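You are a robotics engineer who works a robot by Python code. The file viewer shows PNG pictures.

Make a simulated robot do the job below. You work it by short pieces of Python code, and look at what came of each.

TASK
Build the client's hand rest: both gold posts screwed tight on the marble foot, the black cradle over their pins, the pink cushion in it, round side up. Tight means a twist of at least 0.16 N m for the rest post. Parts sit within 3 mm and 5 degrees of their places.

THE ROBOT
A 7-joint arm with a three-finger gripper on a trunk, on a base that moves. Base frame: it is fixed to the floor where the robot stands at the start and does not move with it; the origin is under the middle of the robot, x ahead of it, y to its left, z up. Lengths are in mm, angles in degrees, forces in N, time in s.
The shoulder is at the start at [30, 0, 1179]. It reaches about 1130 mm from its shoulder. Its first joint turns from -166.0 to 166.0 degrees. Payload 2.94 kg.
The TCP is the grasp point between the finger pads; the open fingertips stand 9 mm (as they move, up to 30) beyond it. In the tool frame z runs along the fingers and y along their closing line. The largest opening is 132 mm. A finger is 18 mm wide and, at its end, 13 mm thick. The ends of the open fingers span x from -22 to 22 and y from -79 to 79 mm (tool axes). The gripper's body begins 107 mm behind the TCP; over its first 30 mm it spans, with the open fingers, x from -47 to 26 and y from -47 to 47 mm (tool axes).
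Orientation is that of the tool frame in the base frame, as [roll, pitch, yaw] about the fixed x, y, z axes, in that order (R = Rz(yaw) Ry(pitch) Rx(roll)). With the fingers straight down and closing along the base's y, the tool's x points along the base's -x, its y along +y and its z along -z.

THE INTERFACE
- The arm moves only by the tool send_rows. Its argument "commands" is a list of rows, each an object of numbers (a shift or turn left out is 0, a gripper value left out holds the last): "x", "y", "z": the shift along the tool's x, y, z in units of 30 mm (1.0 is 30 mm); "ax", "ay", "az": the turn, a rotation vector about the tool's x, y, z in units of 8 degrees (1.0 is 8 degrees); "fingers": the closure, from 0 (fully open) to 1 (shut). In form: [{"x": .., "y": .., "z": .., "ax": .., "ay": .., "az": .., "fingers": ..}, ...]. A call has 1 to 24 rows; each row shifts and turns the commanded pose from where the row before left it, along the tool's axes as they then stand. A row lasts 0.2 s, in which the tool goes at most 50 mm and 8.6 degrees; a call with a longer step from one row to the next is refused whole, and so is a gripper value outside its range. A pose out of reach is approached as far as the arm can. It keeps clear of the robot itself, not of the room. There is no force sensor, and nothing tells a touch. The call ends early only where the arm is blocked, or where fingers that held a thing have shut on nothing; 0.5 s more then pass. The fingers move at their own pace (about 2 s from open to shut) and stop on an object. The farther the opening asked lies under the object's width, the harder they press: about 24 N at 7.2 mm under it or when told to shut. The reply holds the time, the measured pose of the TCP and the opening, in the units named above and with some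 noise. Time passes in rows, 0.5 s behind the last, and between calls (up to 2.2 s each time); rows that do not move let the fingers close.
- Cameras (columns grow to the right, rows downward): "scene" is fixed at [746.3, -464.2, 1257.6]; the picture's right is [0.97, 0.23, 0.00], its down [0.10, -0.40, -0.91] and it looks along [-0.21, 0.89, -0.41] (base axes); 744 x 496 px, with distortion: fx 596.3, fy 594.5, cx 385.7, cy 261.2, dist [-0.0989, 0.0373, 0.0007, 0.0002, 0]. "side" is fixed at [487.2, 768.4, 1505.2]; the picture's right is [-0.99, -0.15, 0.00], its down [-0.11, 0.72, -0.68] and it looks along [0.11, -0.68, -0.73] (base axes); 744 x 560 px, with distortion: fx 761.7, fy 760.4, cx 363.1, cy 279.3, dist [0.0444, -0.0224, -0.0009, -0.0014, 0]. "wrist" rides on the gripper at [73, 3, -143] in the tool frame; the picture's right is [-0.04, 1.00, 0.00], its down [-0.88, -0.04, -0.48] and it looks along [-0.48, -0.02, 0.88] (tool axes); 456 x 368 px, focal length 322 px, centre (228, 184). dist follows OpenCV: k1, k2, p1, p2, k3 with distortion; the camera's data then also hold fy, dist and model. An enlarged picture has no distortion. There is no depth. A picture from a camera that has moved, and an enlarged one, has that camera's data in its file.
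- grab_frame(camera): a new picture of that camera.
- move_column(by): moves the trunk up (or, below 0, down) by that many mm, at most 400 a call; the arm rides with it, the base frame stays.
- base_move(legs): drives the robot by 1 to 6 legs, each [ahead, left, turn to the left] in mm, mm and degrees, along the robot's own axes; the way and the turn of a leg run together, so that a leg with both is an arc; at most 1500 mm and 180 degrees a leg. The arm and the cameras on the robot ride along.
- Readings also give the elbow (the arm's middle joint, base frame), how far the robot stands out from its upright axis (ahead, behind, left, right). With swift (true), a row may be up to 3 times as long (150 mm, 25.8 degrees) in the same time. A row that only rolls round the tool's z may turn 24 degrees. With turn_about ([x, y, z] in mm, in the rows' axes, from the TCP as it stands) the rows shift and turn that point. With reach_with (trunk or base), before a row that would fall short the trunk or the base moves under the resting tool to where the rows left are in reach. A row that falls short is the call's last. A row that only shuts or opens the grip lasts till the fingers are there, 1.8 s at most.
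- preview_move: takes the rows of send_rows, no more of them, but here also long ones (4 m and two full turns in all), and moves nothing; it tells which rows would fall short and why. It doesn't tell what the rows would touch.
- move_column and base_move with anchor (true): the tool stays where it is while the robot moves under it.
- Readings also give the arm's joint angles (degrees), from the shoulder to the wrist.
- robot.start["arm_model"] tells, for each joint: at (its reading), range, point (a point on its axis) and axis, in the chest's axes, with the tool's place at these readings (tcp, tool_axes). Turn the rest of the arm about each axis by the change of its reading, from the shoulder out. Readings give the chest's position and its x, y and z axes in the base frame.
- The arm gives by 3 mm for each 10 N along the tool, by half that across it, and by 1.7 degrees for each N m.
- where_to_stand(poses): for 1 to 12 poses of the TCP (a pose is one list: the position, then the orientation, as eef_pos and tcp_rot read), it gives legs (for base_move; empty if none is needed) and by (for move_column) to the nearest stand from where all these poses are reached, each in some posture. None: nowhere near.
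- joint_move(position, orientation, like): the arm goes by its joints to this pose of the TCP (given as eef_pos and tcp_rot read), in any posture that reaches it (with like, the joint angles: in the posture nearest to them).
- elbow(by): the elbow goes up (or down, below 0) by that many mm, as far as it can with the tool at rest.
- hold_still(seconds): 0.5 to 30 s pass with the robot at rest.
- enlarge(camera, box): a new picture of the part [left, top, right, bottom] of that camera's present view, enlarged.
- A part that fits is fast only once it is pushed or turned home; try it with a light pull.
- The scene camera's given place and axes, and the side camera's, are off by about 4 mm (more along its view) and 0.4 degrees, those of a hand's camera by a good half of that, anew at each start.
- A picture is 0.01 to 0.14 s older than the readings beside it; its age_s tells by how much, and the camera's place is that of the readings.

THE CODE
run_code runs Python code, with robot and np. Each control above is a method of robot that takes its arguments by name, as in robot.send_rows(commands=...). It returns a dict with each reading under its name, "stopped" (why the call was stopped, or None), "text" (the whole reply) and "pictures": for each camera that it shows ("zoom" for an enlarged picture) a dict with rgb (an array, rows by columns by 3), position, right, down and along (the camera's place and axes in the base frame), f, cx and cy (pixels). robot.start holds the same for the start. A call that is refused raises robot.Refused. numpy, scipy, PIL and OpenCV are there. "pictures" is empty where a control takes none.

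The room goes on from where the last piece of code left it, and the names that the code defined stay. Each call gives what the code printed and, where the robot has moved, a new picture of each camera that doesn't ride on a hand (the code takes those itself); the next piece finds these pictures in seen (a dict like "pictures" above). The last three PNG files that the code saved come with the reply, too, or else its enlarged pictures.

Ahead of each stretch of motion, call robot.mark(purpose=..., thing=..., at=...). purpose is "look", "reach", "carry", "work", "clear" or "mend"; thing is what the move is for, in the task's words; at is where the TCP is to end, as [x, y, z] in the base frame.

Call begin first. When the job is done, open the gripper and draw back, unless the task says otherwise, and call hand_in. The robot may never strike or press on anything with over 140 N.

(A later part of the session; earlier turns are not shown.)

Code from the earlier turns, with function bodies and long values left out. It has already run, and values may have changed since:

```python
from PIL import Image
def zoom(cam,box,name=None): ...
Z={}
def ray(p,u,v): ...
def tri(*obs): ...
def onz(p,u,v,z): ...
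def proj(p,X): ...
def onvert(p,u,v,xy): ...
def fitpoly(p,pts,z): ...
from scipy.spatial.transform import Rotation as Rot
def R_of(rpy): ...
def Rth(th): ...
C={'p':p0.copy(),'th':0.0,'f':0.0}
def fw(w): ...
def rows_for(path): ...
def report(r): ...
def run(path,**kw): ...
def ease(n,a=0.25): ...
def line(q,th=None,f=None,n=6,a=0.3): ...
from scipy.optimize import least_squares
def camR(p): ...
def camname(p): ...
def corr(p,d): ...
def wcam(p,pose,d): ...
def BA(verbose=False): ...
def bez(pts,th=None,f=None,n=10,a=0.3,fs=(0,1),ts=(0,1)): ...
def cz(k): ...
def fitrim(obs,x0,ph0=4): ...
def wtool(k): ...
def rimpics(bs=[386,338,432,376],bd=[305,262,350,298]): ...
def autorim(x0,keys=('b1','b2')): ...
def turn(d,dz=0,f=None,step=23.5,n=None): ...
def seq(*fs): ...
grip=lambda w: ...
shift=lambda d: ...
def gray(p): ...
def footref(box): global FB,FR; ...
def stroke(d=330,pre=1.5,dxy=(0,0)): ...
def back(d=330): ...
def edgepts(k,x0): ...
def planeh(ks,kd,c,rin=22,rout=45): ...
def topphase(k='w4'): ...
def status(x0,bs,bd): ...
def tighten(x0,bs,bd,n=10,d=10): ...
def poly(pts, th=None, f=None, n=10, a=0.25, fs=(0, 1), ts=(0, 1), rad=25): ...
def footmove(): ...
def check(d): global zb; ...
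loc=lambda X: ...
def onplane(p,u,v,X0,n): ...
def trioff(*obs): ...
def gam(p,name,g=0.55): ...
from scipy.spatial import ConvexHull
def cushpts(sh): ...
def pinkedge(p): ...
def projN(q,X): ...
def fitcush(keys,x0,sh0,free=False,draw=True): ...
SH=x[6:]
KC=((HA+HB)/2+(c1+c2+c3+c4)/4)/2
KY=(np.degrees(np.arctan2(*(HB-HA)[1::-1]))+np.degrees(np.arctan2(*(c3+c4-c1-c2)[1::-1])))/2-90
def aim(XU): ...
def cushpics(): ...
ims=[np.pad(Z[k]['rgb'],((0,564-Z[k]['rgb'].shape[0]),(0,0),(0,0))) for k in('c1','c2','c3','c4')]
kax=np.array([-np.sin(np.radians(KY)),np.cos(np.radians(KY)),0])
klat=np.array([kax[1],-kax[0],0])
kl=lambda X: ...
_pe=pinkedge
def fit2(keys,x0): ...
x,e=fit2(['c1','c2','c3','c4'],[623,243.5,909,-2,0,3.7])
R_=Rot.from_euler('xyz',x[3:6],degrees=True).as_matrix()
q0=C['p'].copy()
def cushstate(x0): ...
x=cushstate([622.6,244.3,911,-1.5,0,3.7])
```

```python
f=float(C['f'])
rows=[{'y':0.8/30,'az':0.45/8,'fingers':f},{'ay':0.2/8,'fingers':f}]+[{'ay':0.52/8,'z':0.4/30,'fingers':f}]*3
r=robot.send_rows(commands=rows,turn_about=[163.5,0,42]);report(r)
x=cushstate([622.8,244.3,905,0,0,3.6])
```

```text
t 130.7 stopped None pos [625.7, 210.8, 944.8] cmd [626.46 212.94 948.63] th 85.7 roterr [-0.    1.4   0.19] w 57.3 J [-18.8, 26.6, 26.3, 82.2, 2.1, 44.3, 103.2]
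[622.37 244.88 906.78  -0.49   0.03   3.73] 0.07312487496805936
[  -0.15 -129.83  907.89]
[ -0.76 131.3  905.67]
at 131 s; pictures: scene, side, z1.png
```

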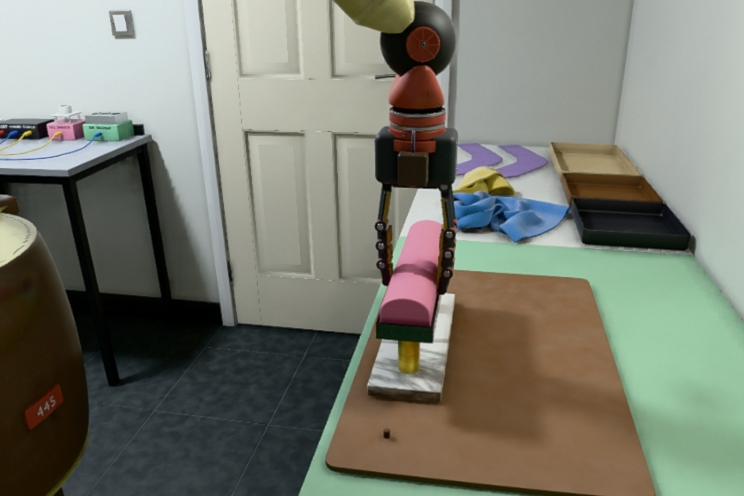

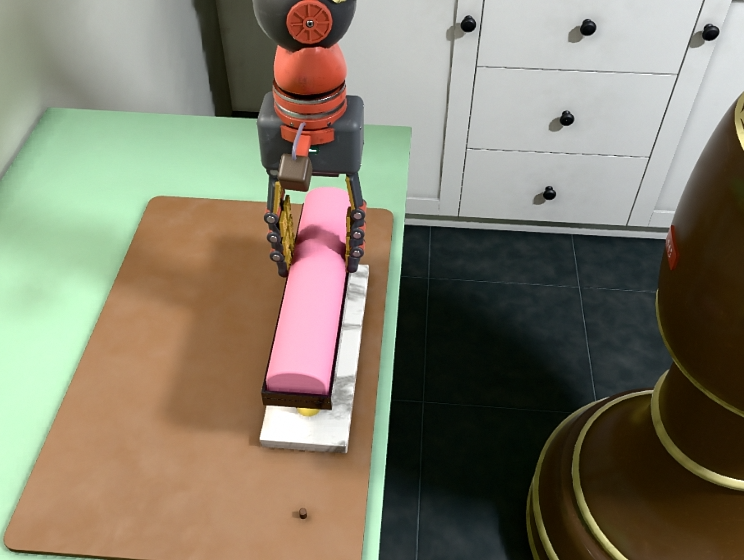

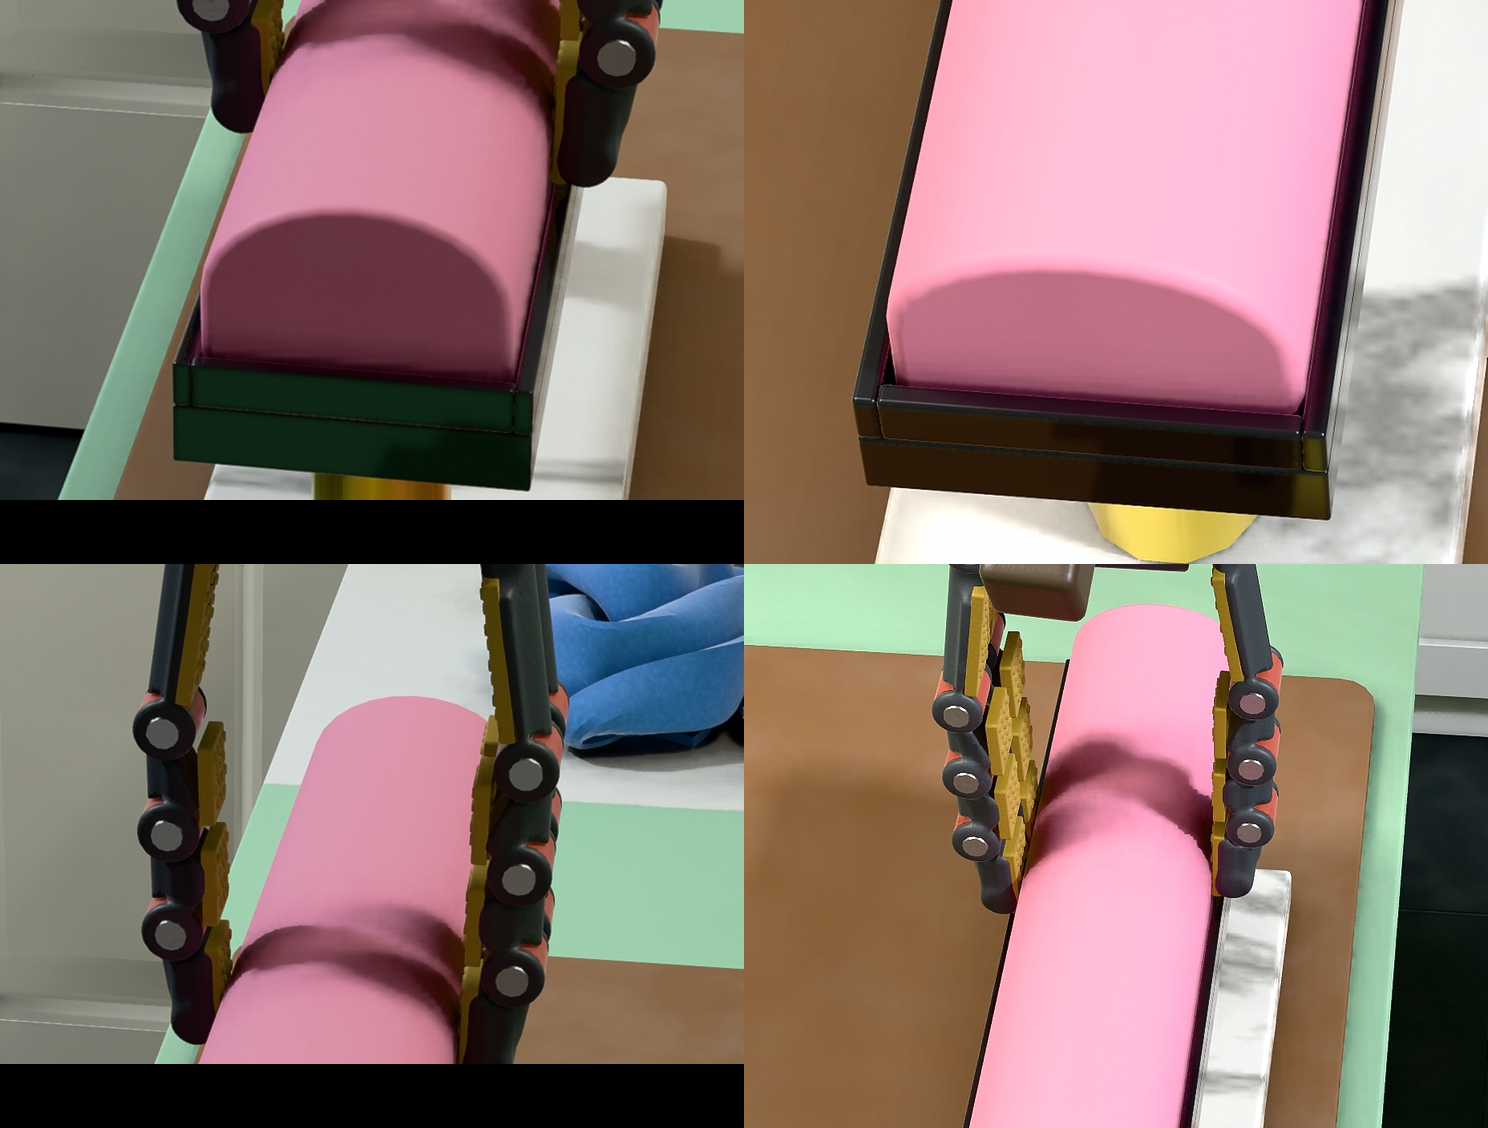

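```python
K1,e1=trioff(('c3',512,416,-24.5*kax),('c4',228,282,24.5*kax));K2,e2=trioff(('c3',167,370,-11.5*kax),('c4',505,267.5,11.5*kax))
room=min(K1[2],K2[2])-30.4-914;print(kl(K1),kl(K2),e1,e2,room)
dz=float(np.clip(room-0.5,0,2.3))
rows=([{'z':dz/30,'fingers':f}] if dz>0.7 else [])+[{'fingers':fw(78)}]
robot.mark(purpose='clear',thing='pink cushion',at=[590,205,1060])
r=robot.send_rows(commands=rows);report(r)
x=cushstate([622.8,244.3,905,0,0,3.6])
```

```text
[ 41.32 -34.57 946.42] [-41.53 -35.39 946.31] [0.18, 0.18] [0.31, 0.31] 1.907924368257568
t 131.8 stopped None pos [625.8, 210.5, 940.9] cmd [626.46 212.94 948.63] th 85.7 roterr [0.2  1.7  0.29] w 77.7 J [-18.6, 26.8, 26.4, 82.2, 2.5, 44.1, 102.8]
[622.97 245.48 904.36  -0.16   0.08   3.71] 0.08545120750775713
[   0.44 -129.27  904.74]
[ -0.09 131.87 903.99]
at 132 s; pictures: scene, side, z1.png
```

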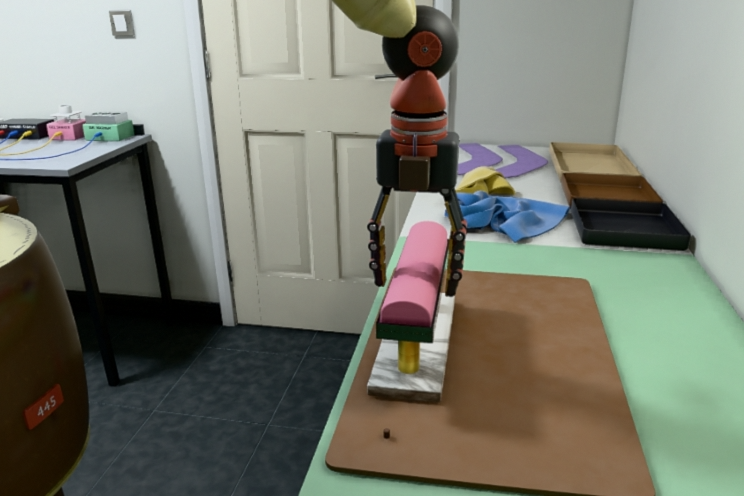

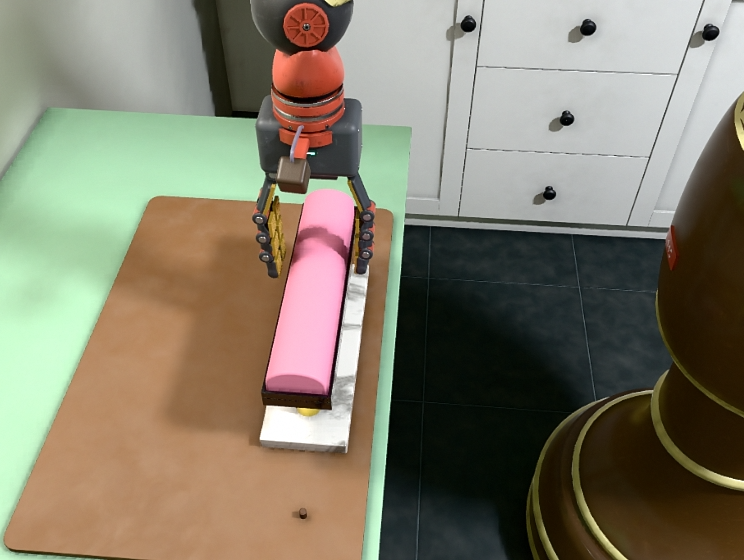

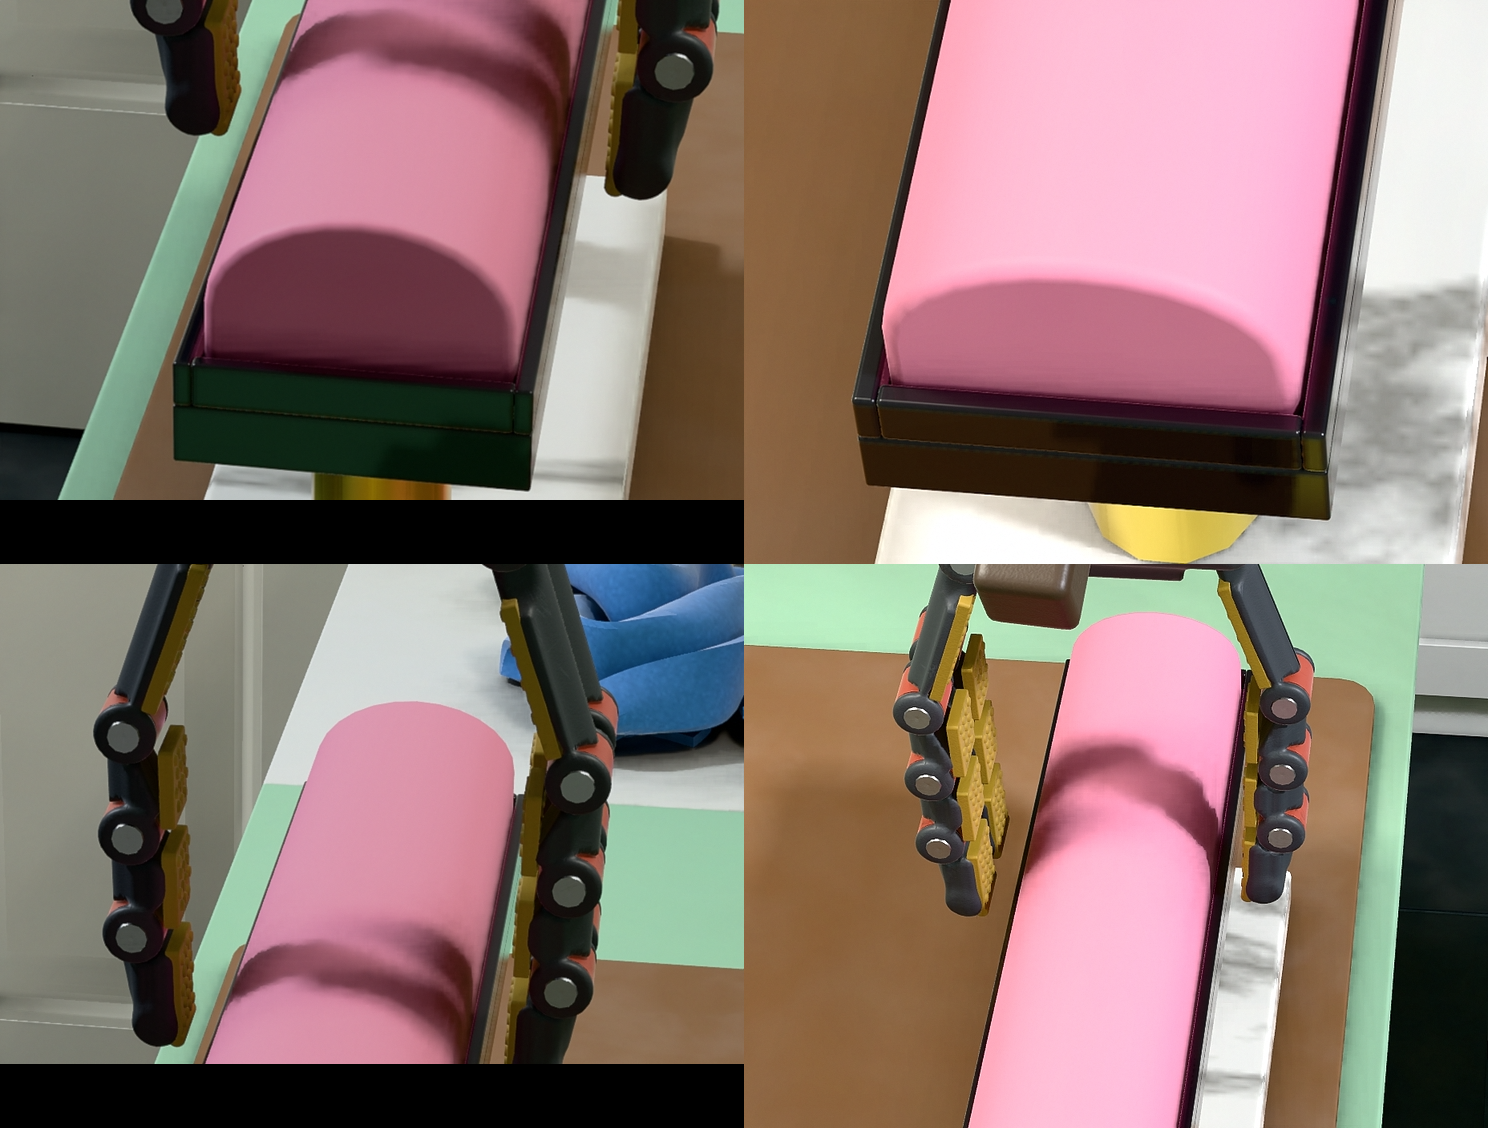

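```python
C['p']=np.array([626,211.5,941.]);C['th']=86.15;C['f']=fw(78)
r=run(poly([[626,211.5,1030],[575,205,1075]],f=0.0,n=8,rad=40,a=0.35))
x=cushstate([622.8,244.3,905,0,0,3.6])
Z['e1']=zoom('scene',[340,205,500,420],'z2.png');Z['e2']=zoom('side',[230,175,400,470],'z3.png')
print('cradle corners',[kl(onz(cz(k),u,v,914)) for k,u,v in (('c1',173,363),('c1',532,392),('c2',108,398),('c2',582,434))])
```

```text
t 133.7 stopped None pos [574.6, 199.5, 1075.7] cmd [ 575.  205. 1075.] th 86.2 roterr [ 0.2   1.6  -0.15] w 132.1 J [-19.3, 12.6, 23.2, 89.8, 2.0, 53.9, 104.1]
[622.97 245.51 904.4   -0.18   0.07   3.72] 0.07178475194352192
[   0.46 -129.24  904.81]
[ -0.09 131.9  903.98]
cradle corners [array([ -32.77, -134.24,  914.  ]), array([  32.91, -133.76,  914.  ]), array([ 32.76, 134.6 , 914.  ]), array([-33.06, 134.57, 914.  ])]
at 134 s; pictures: scene, side, z1.png, z2.png, z3.png
```

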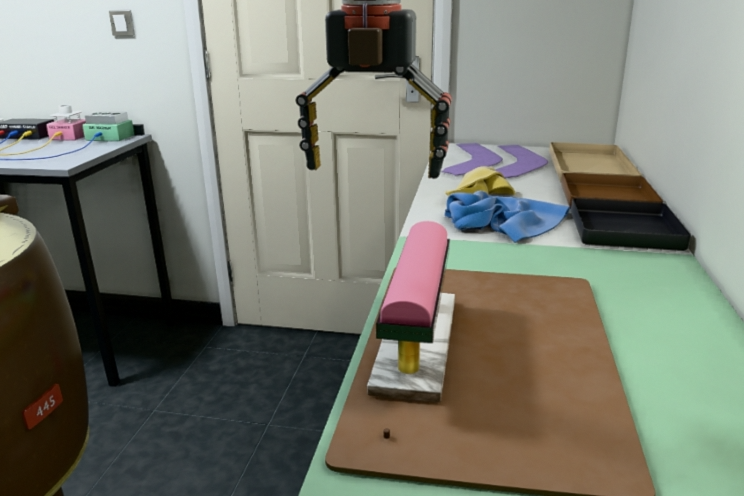

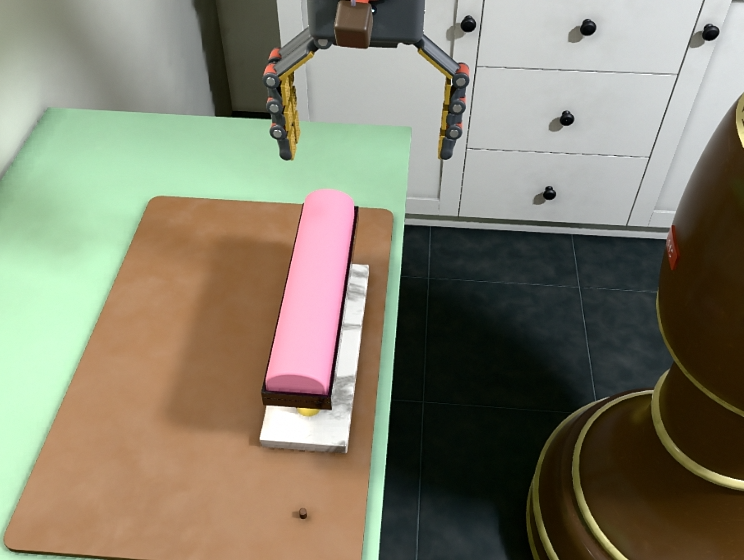

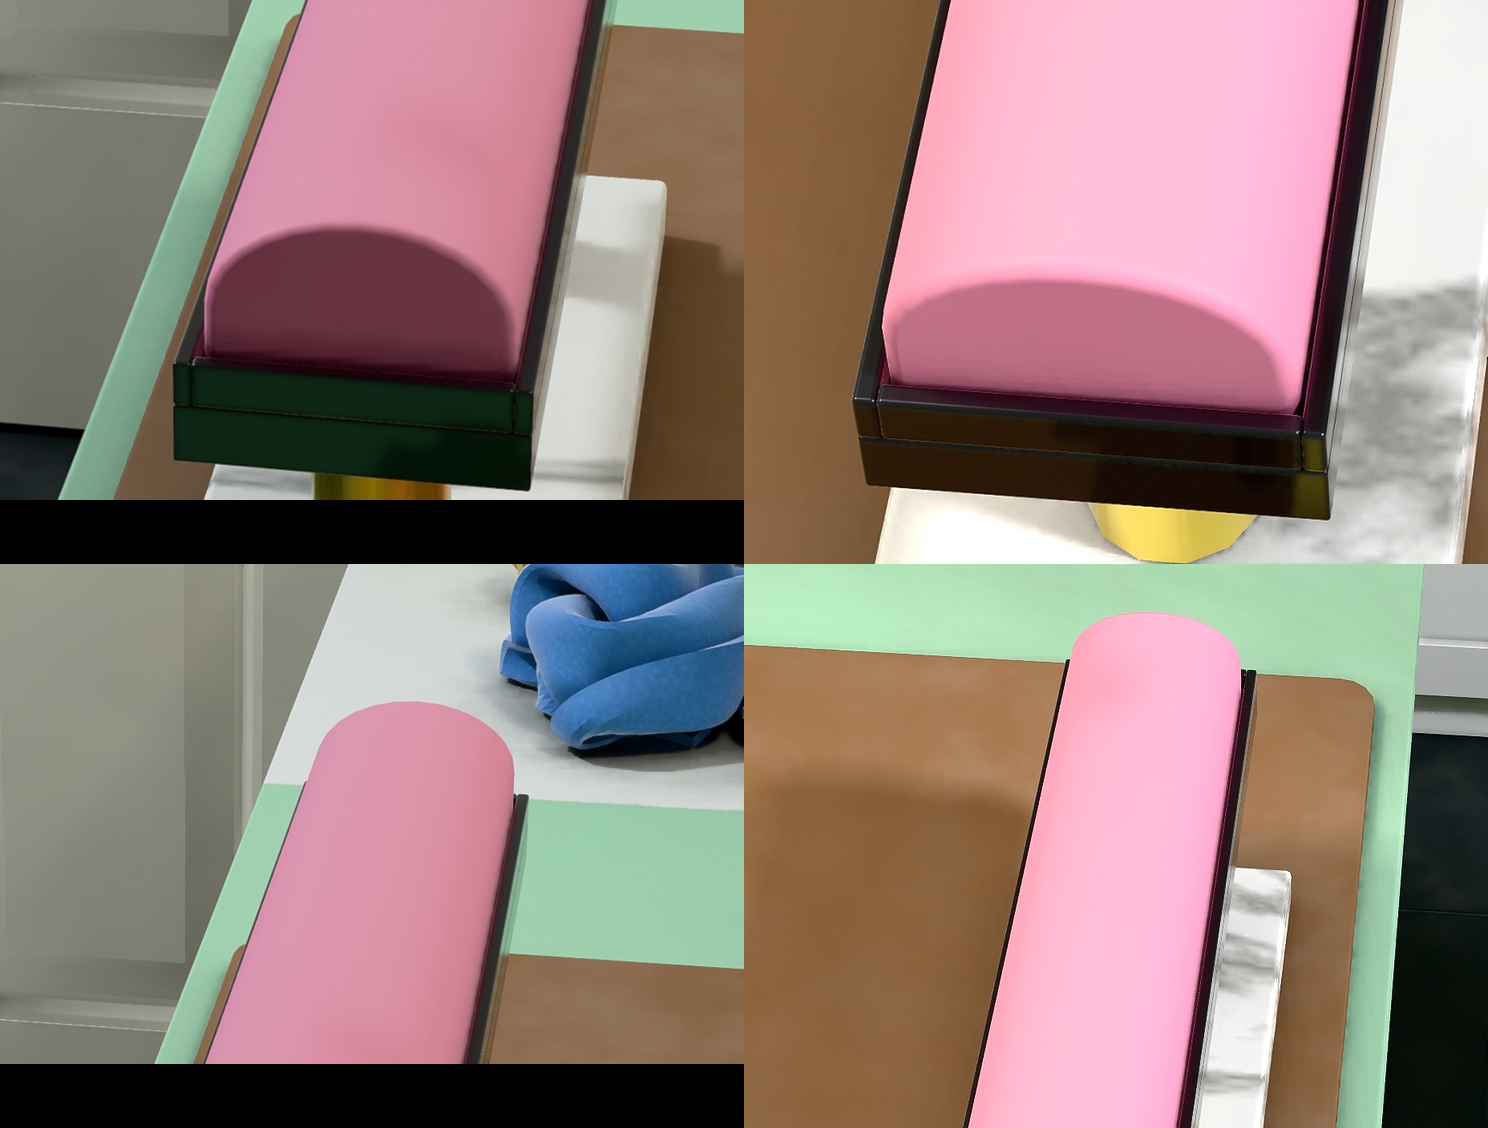

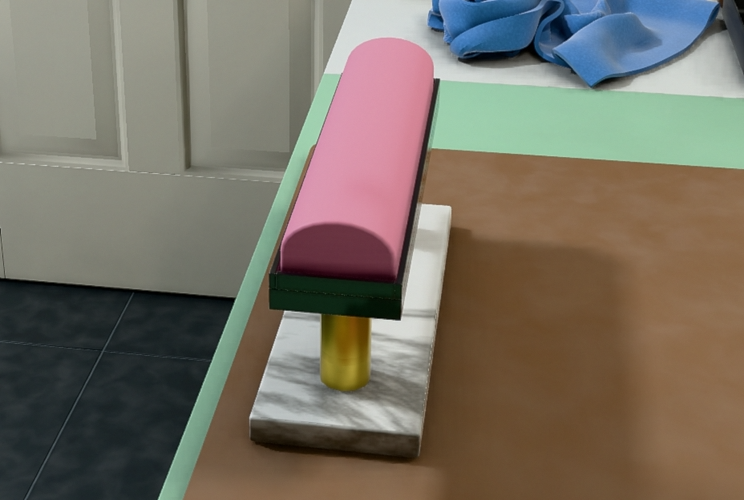

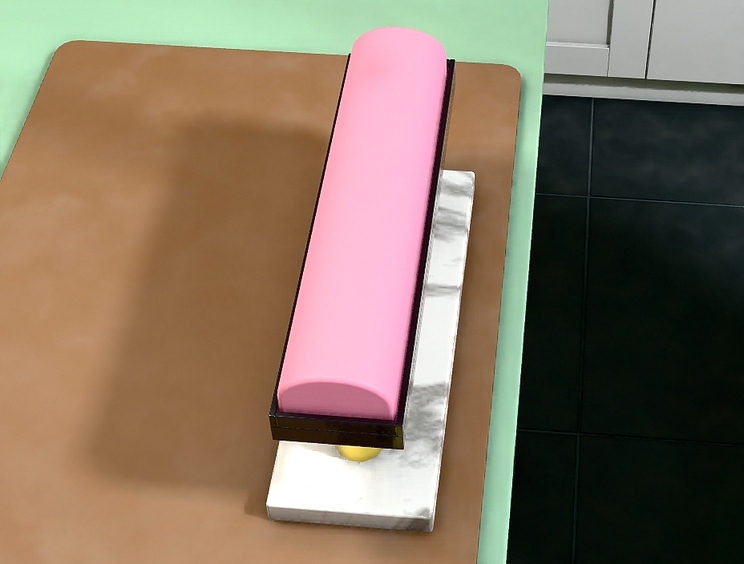

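Request:
hand_in()

```text
Handed in.
```

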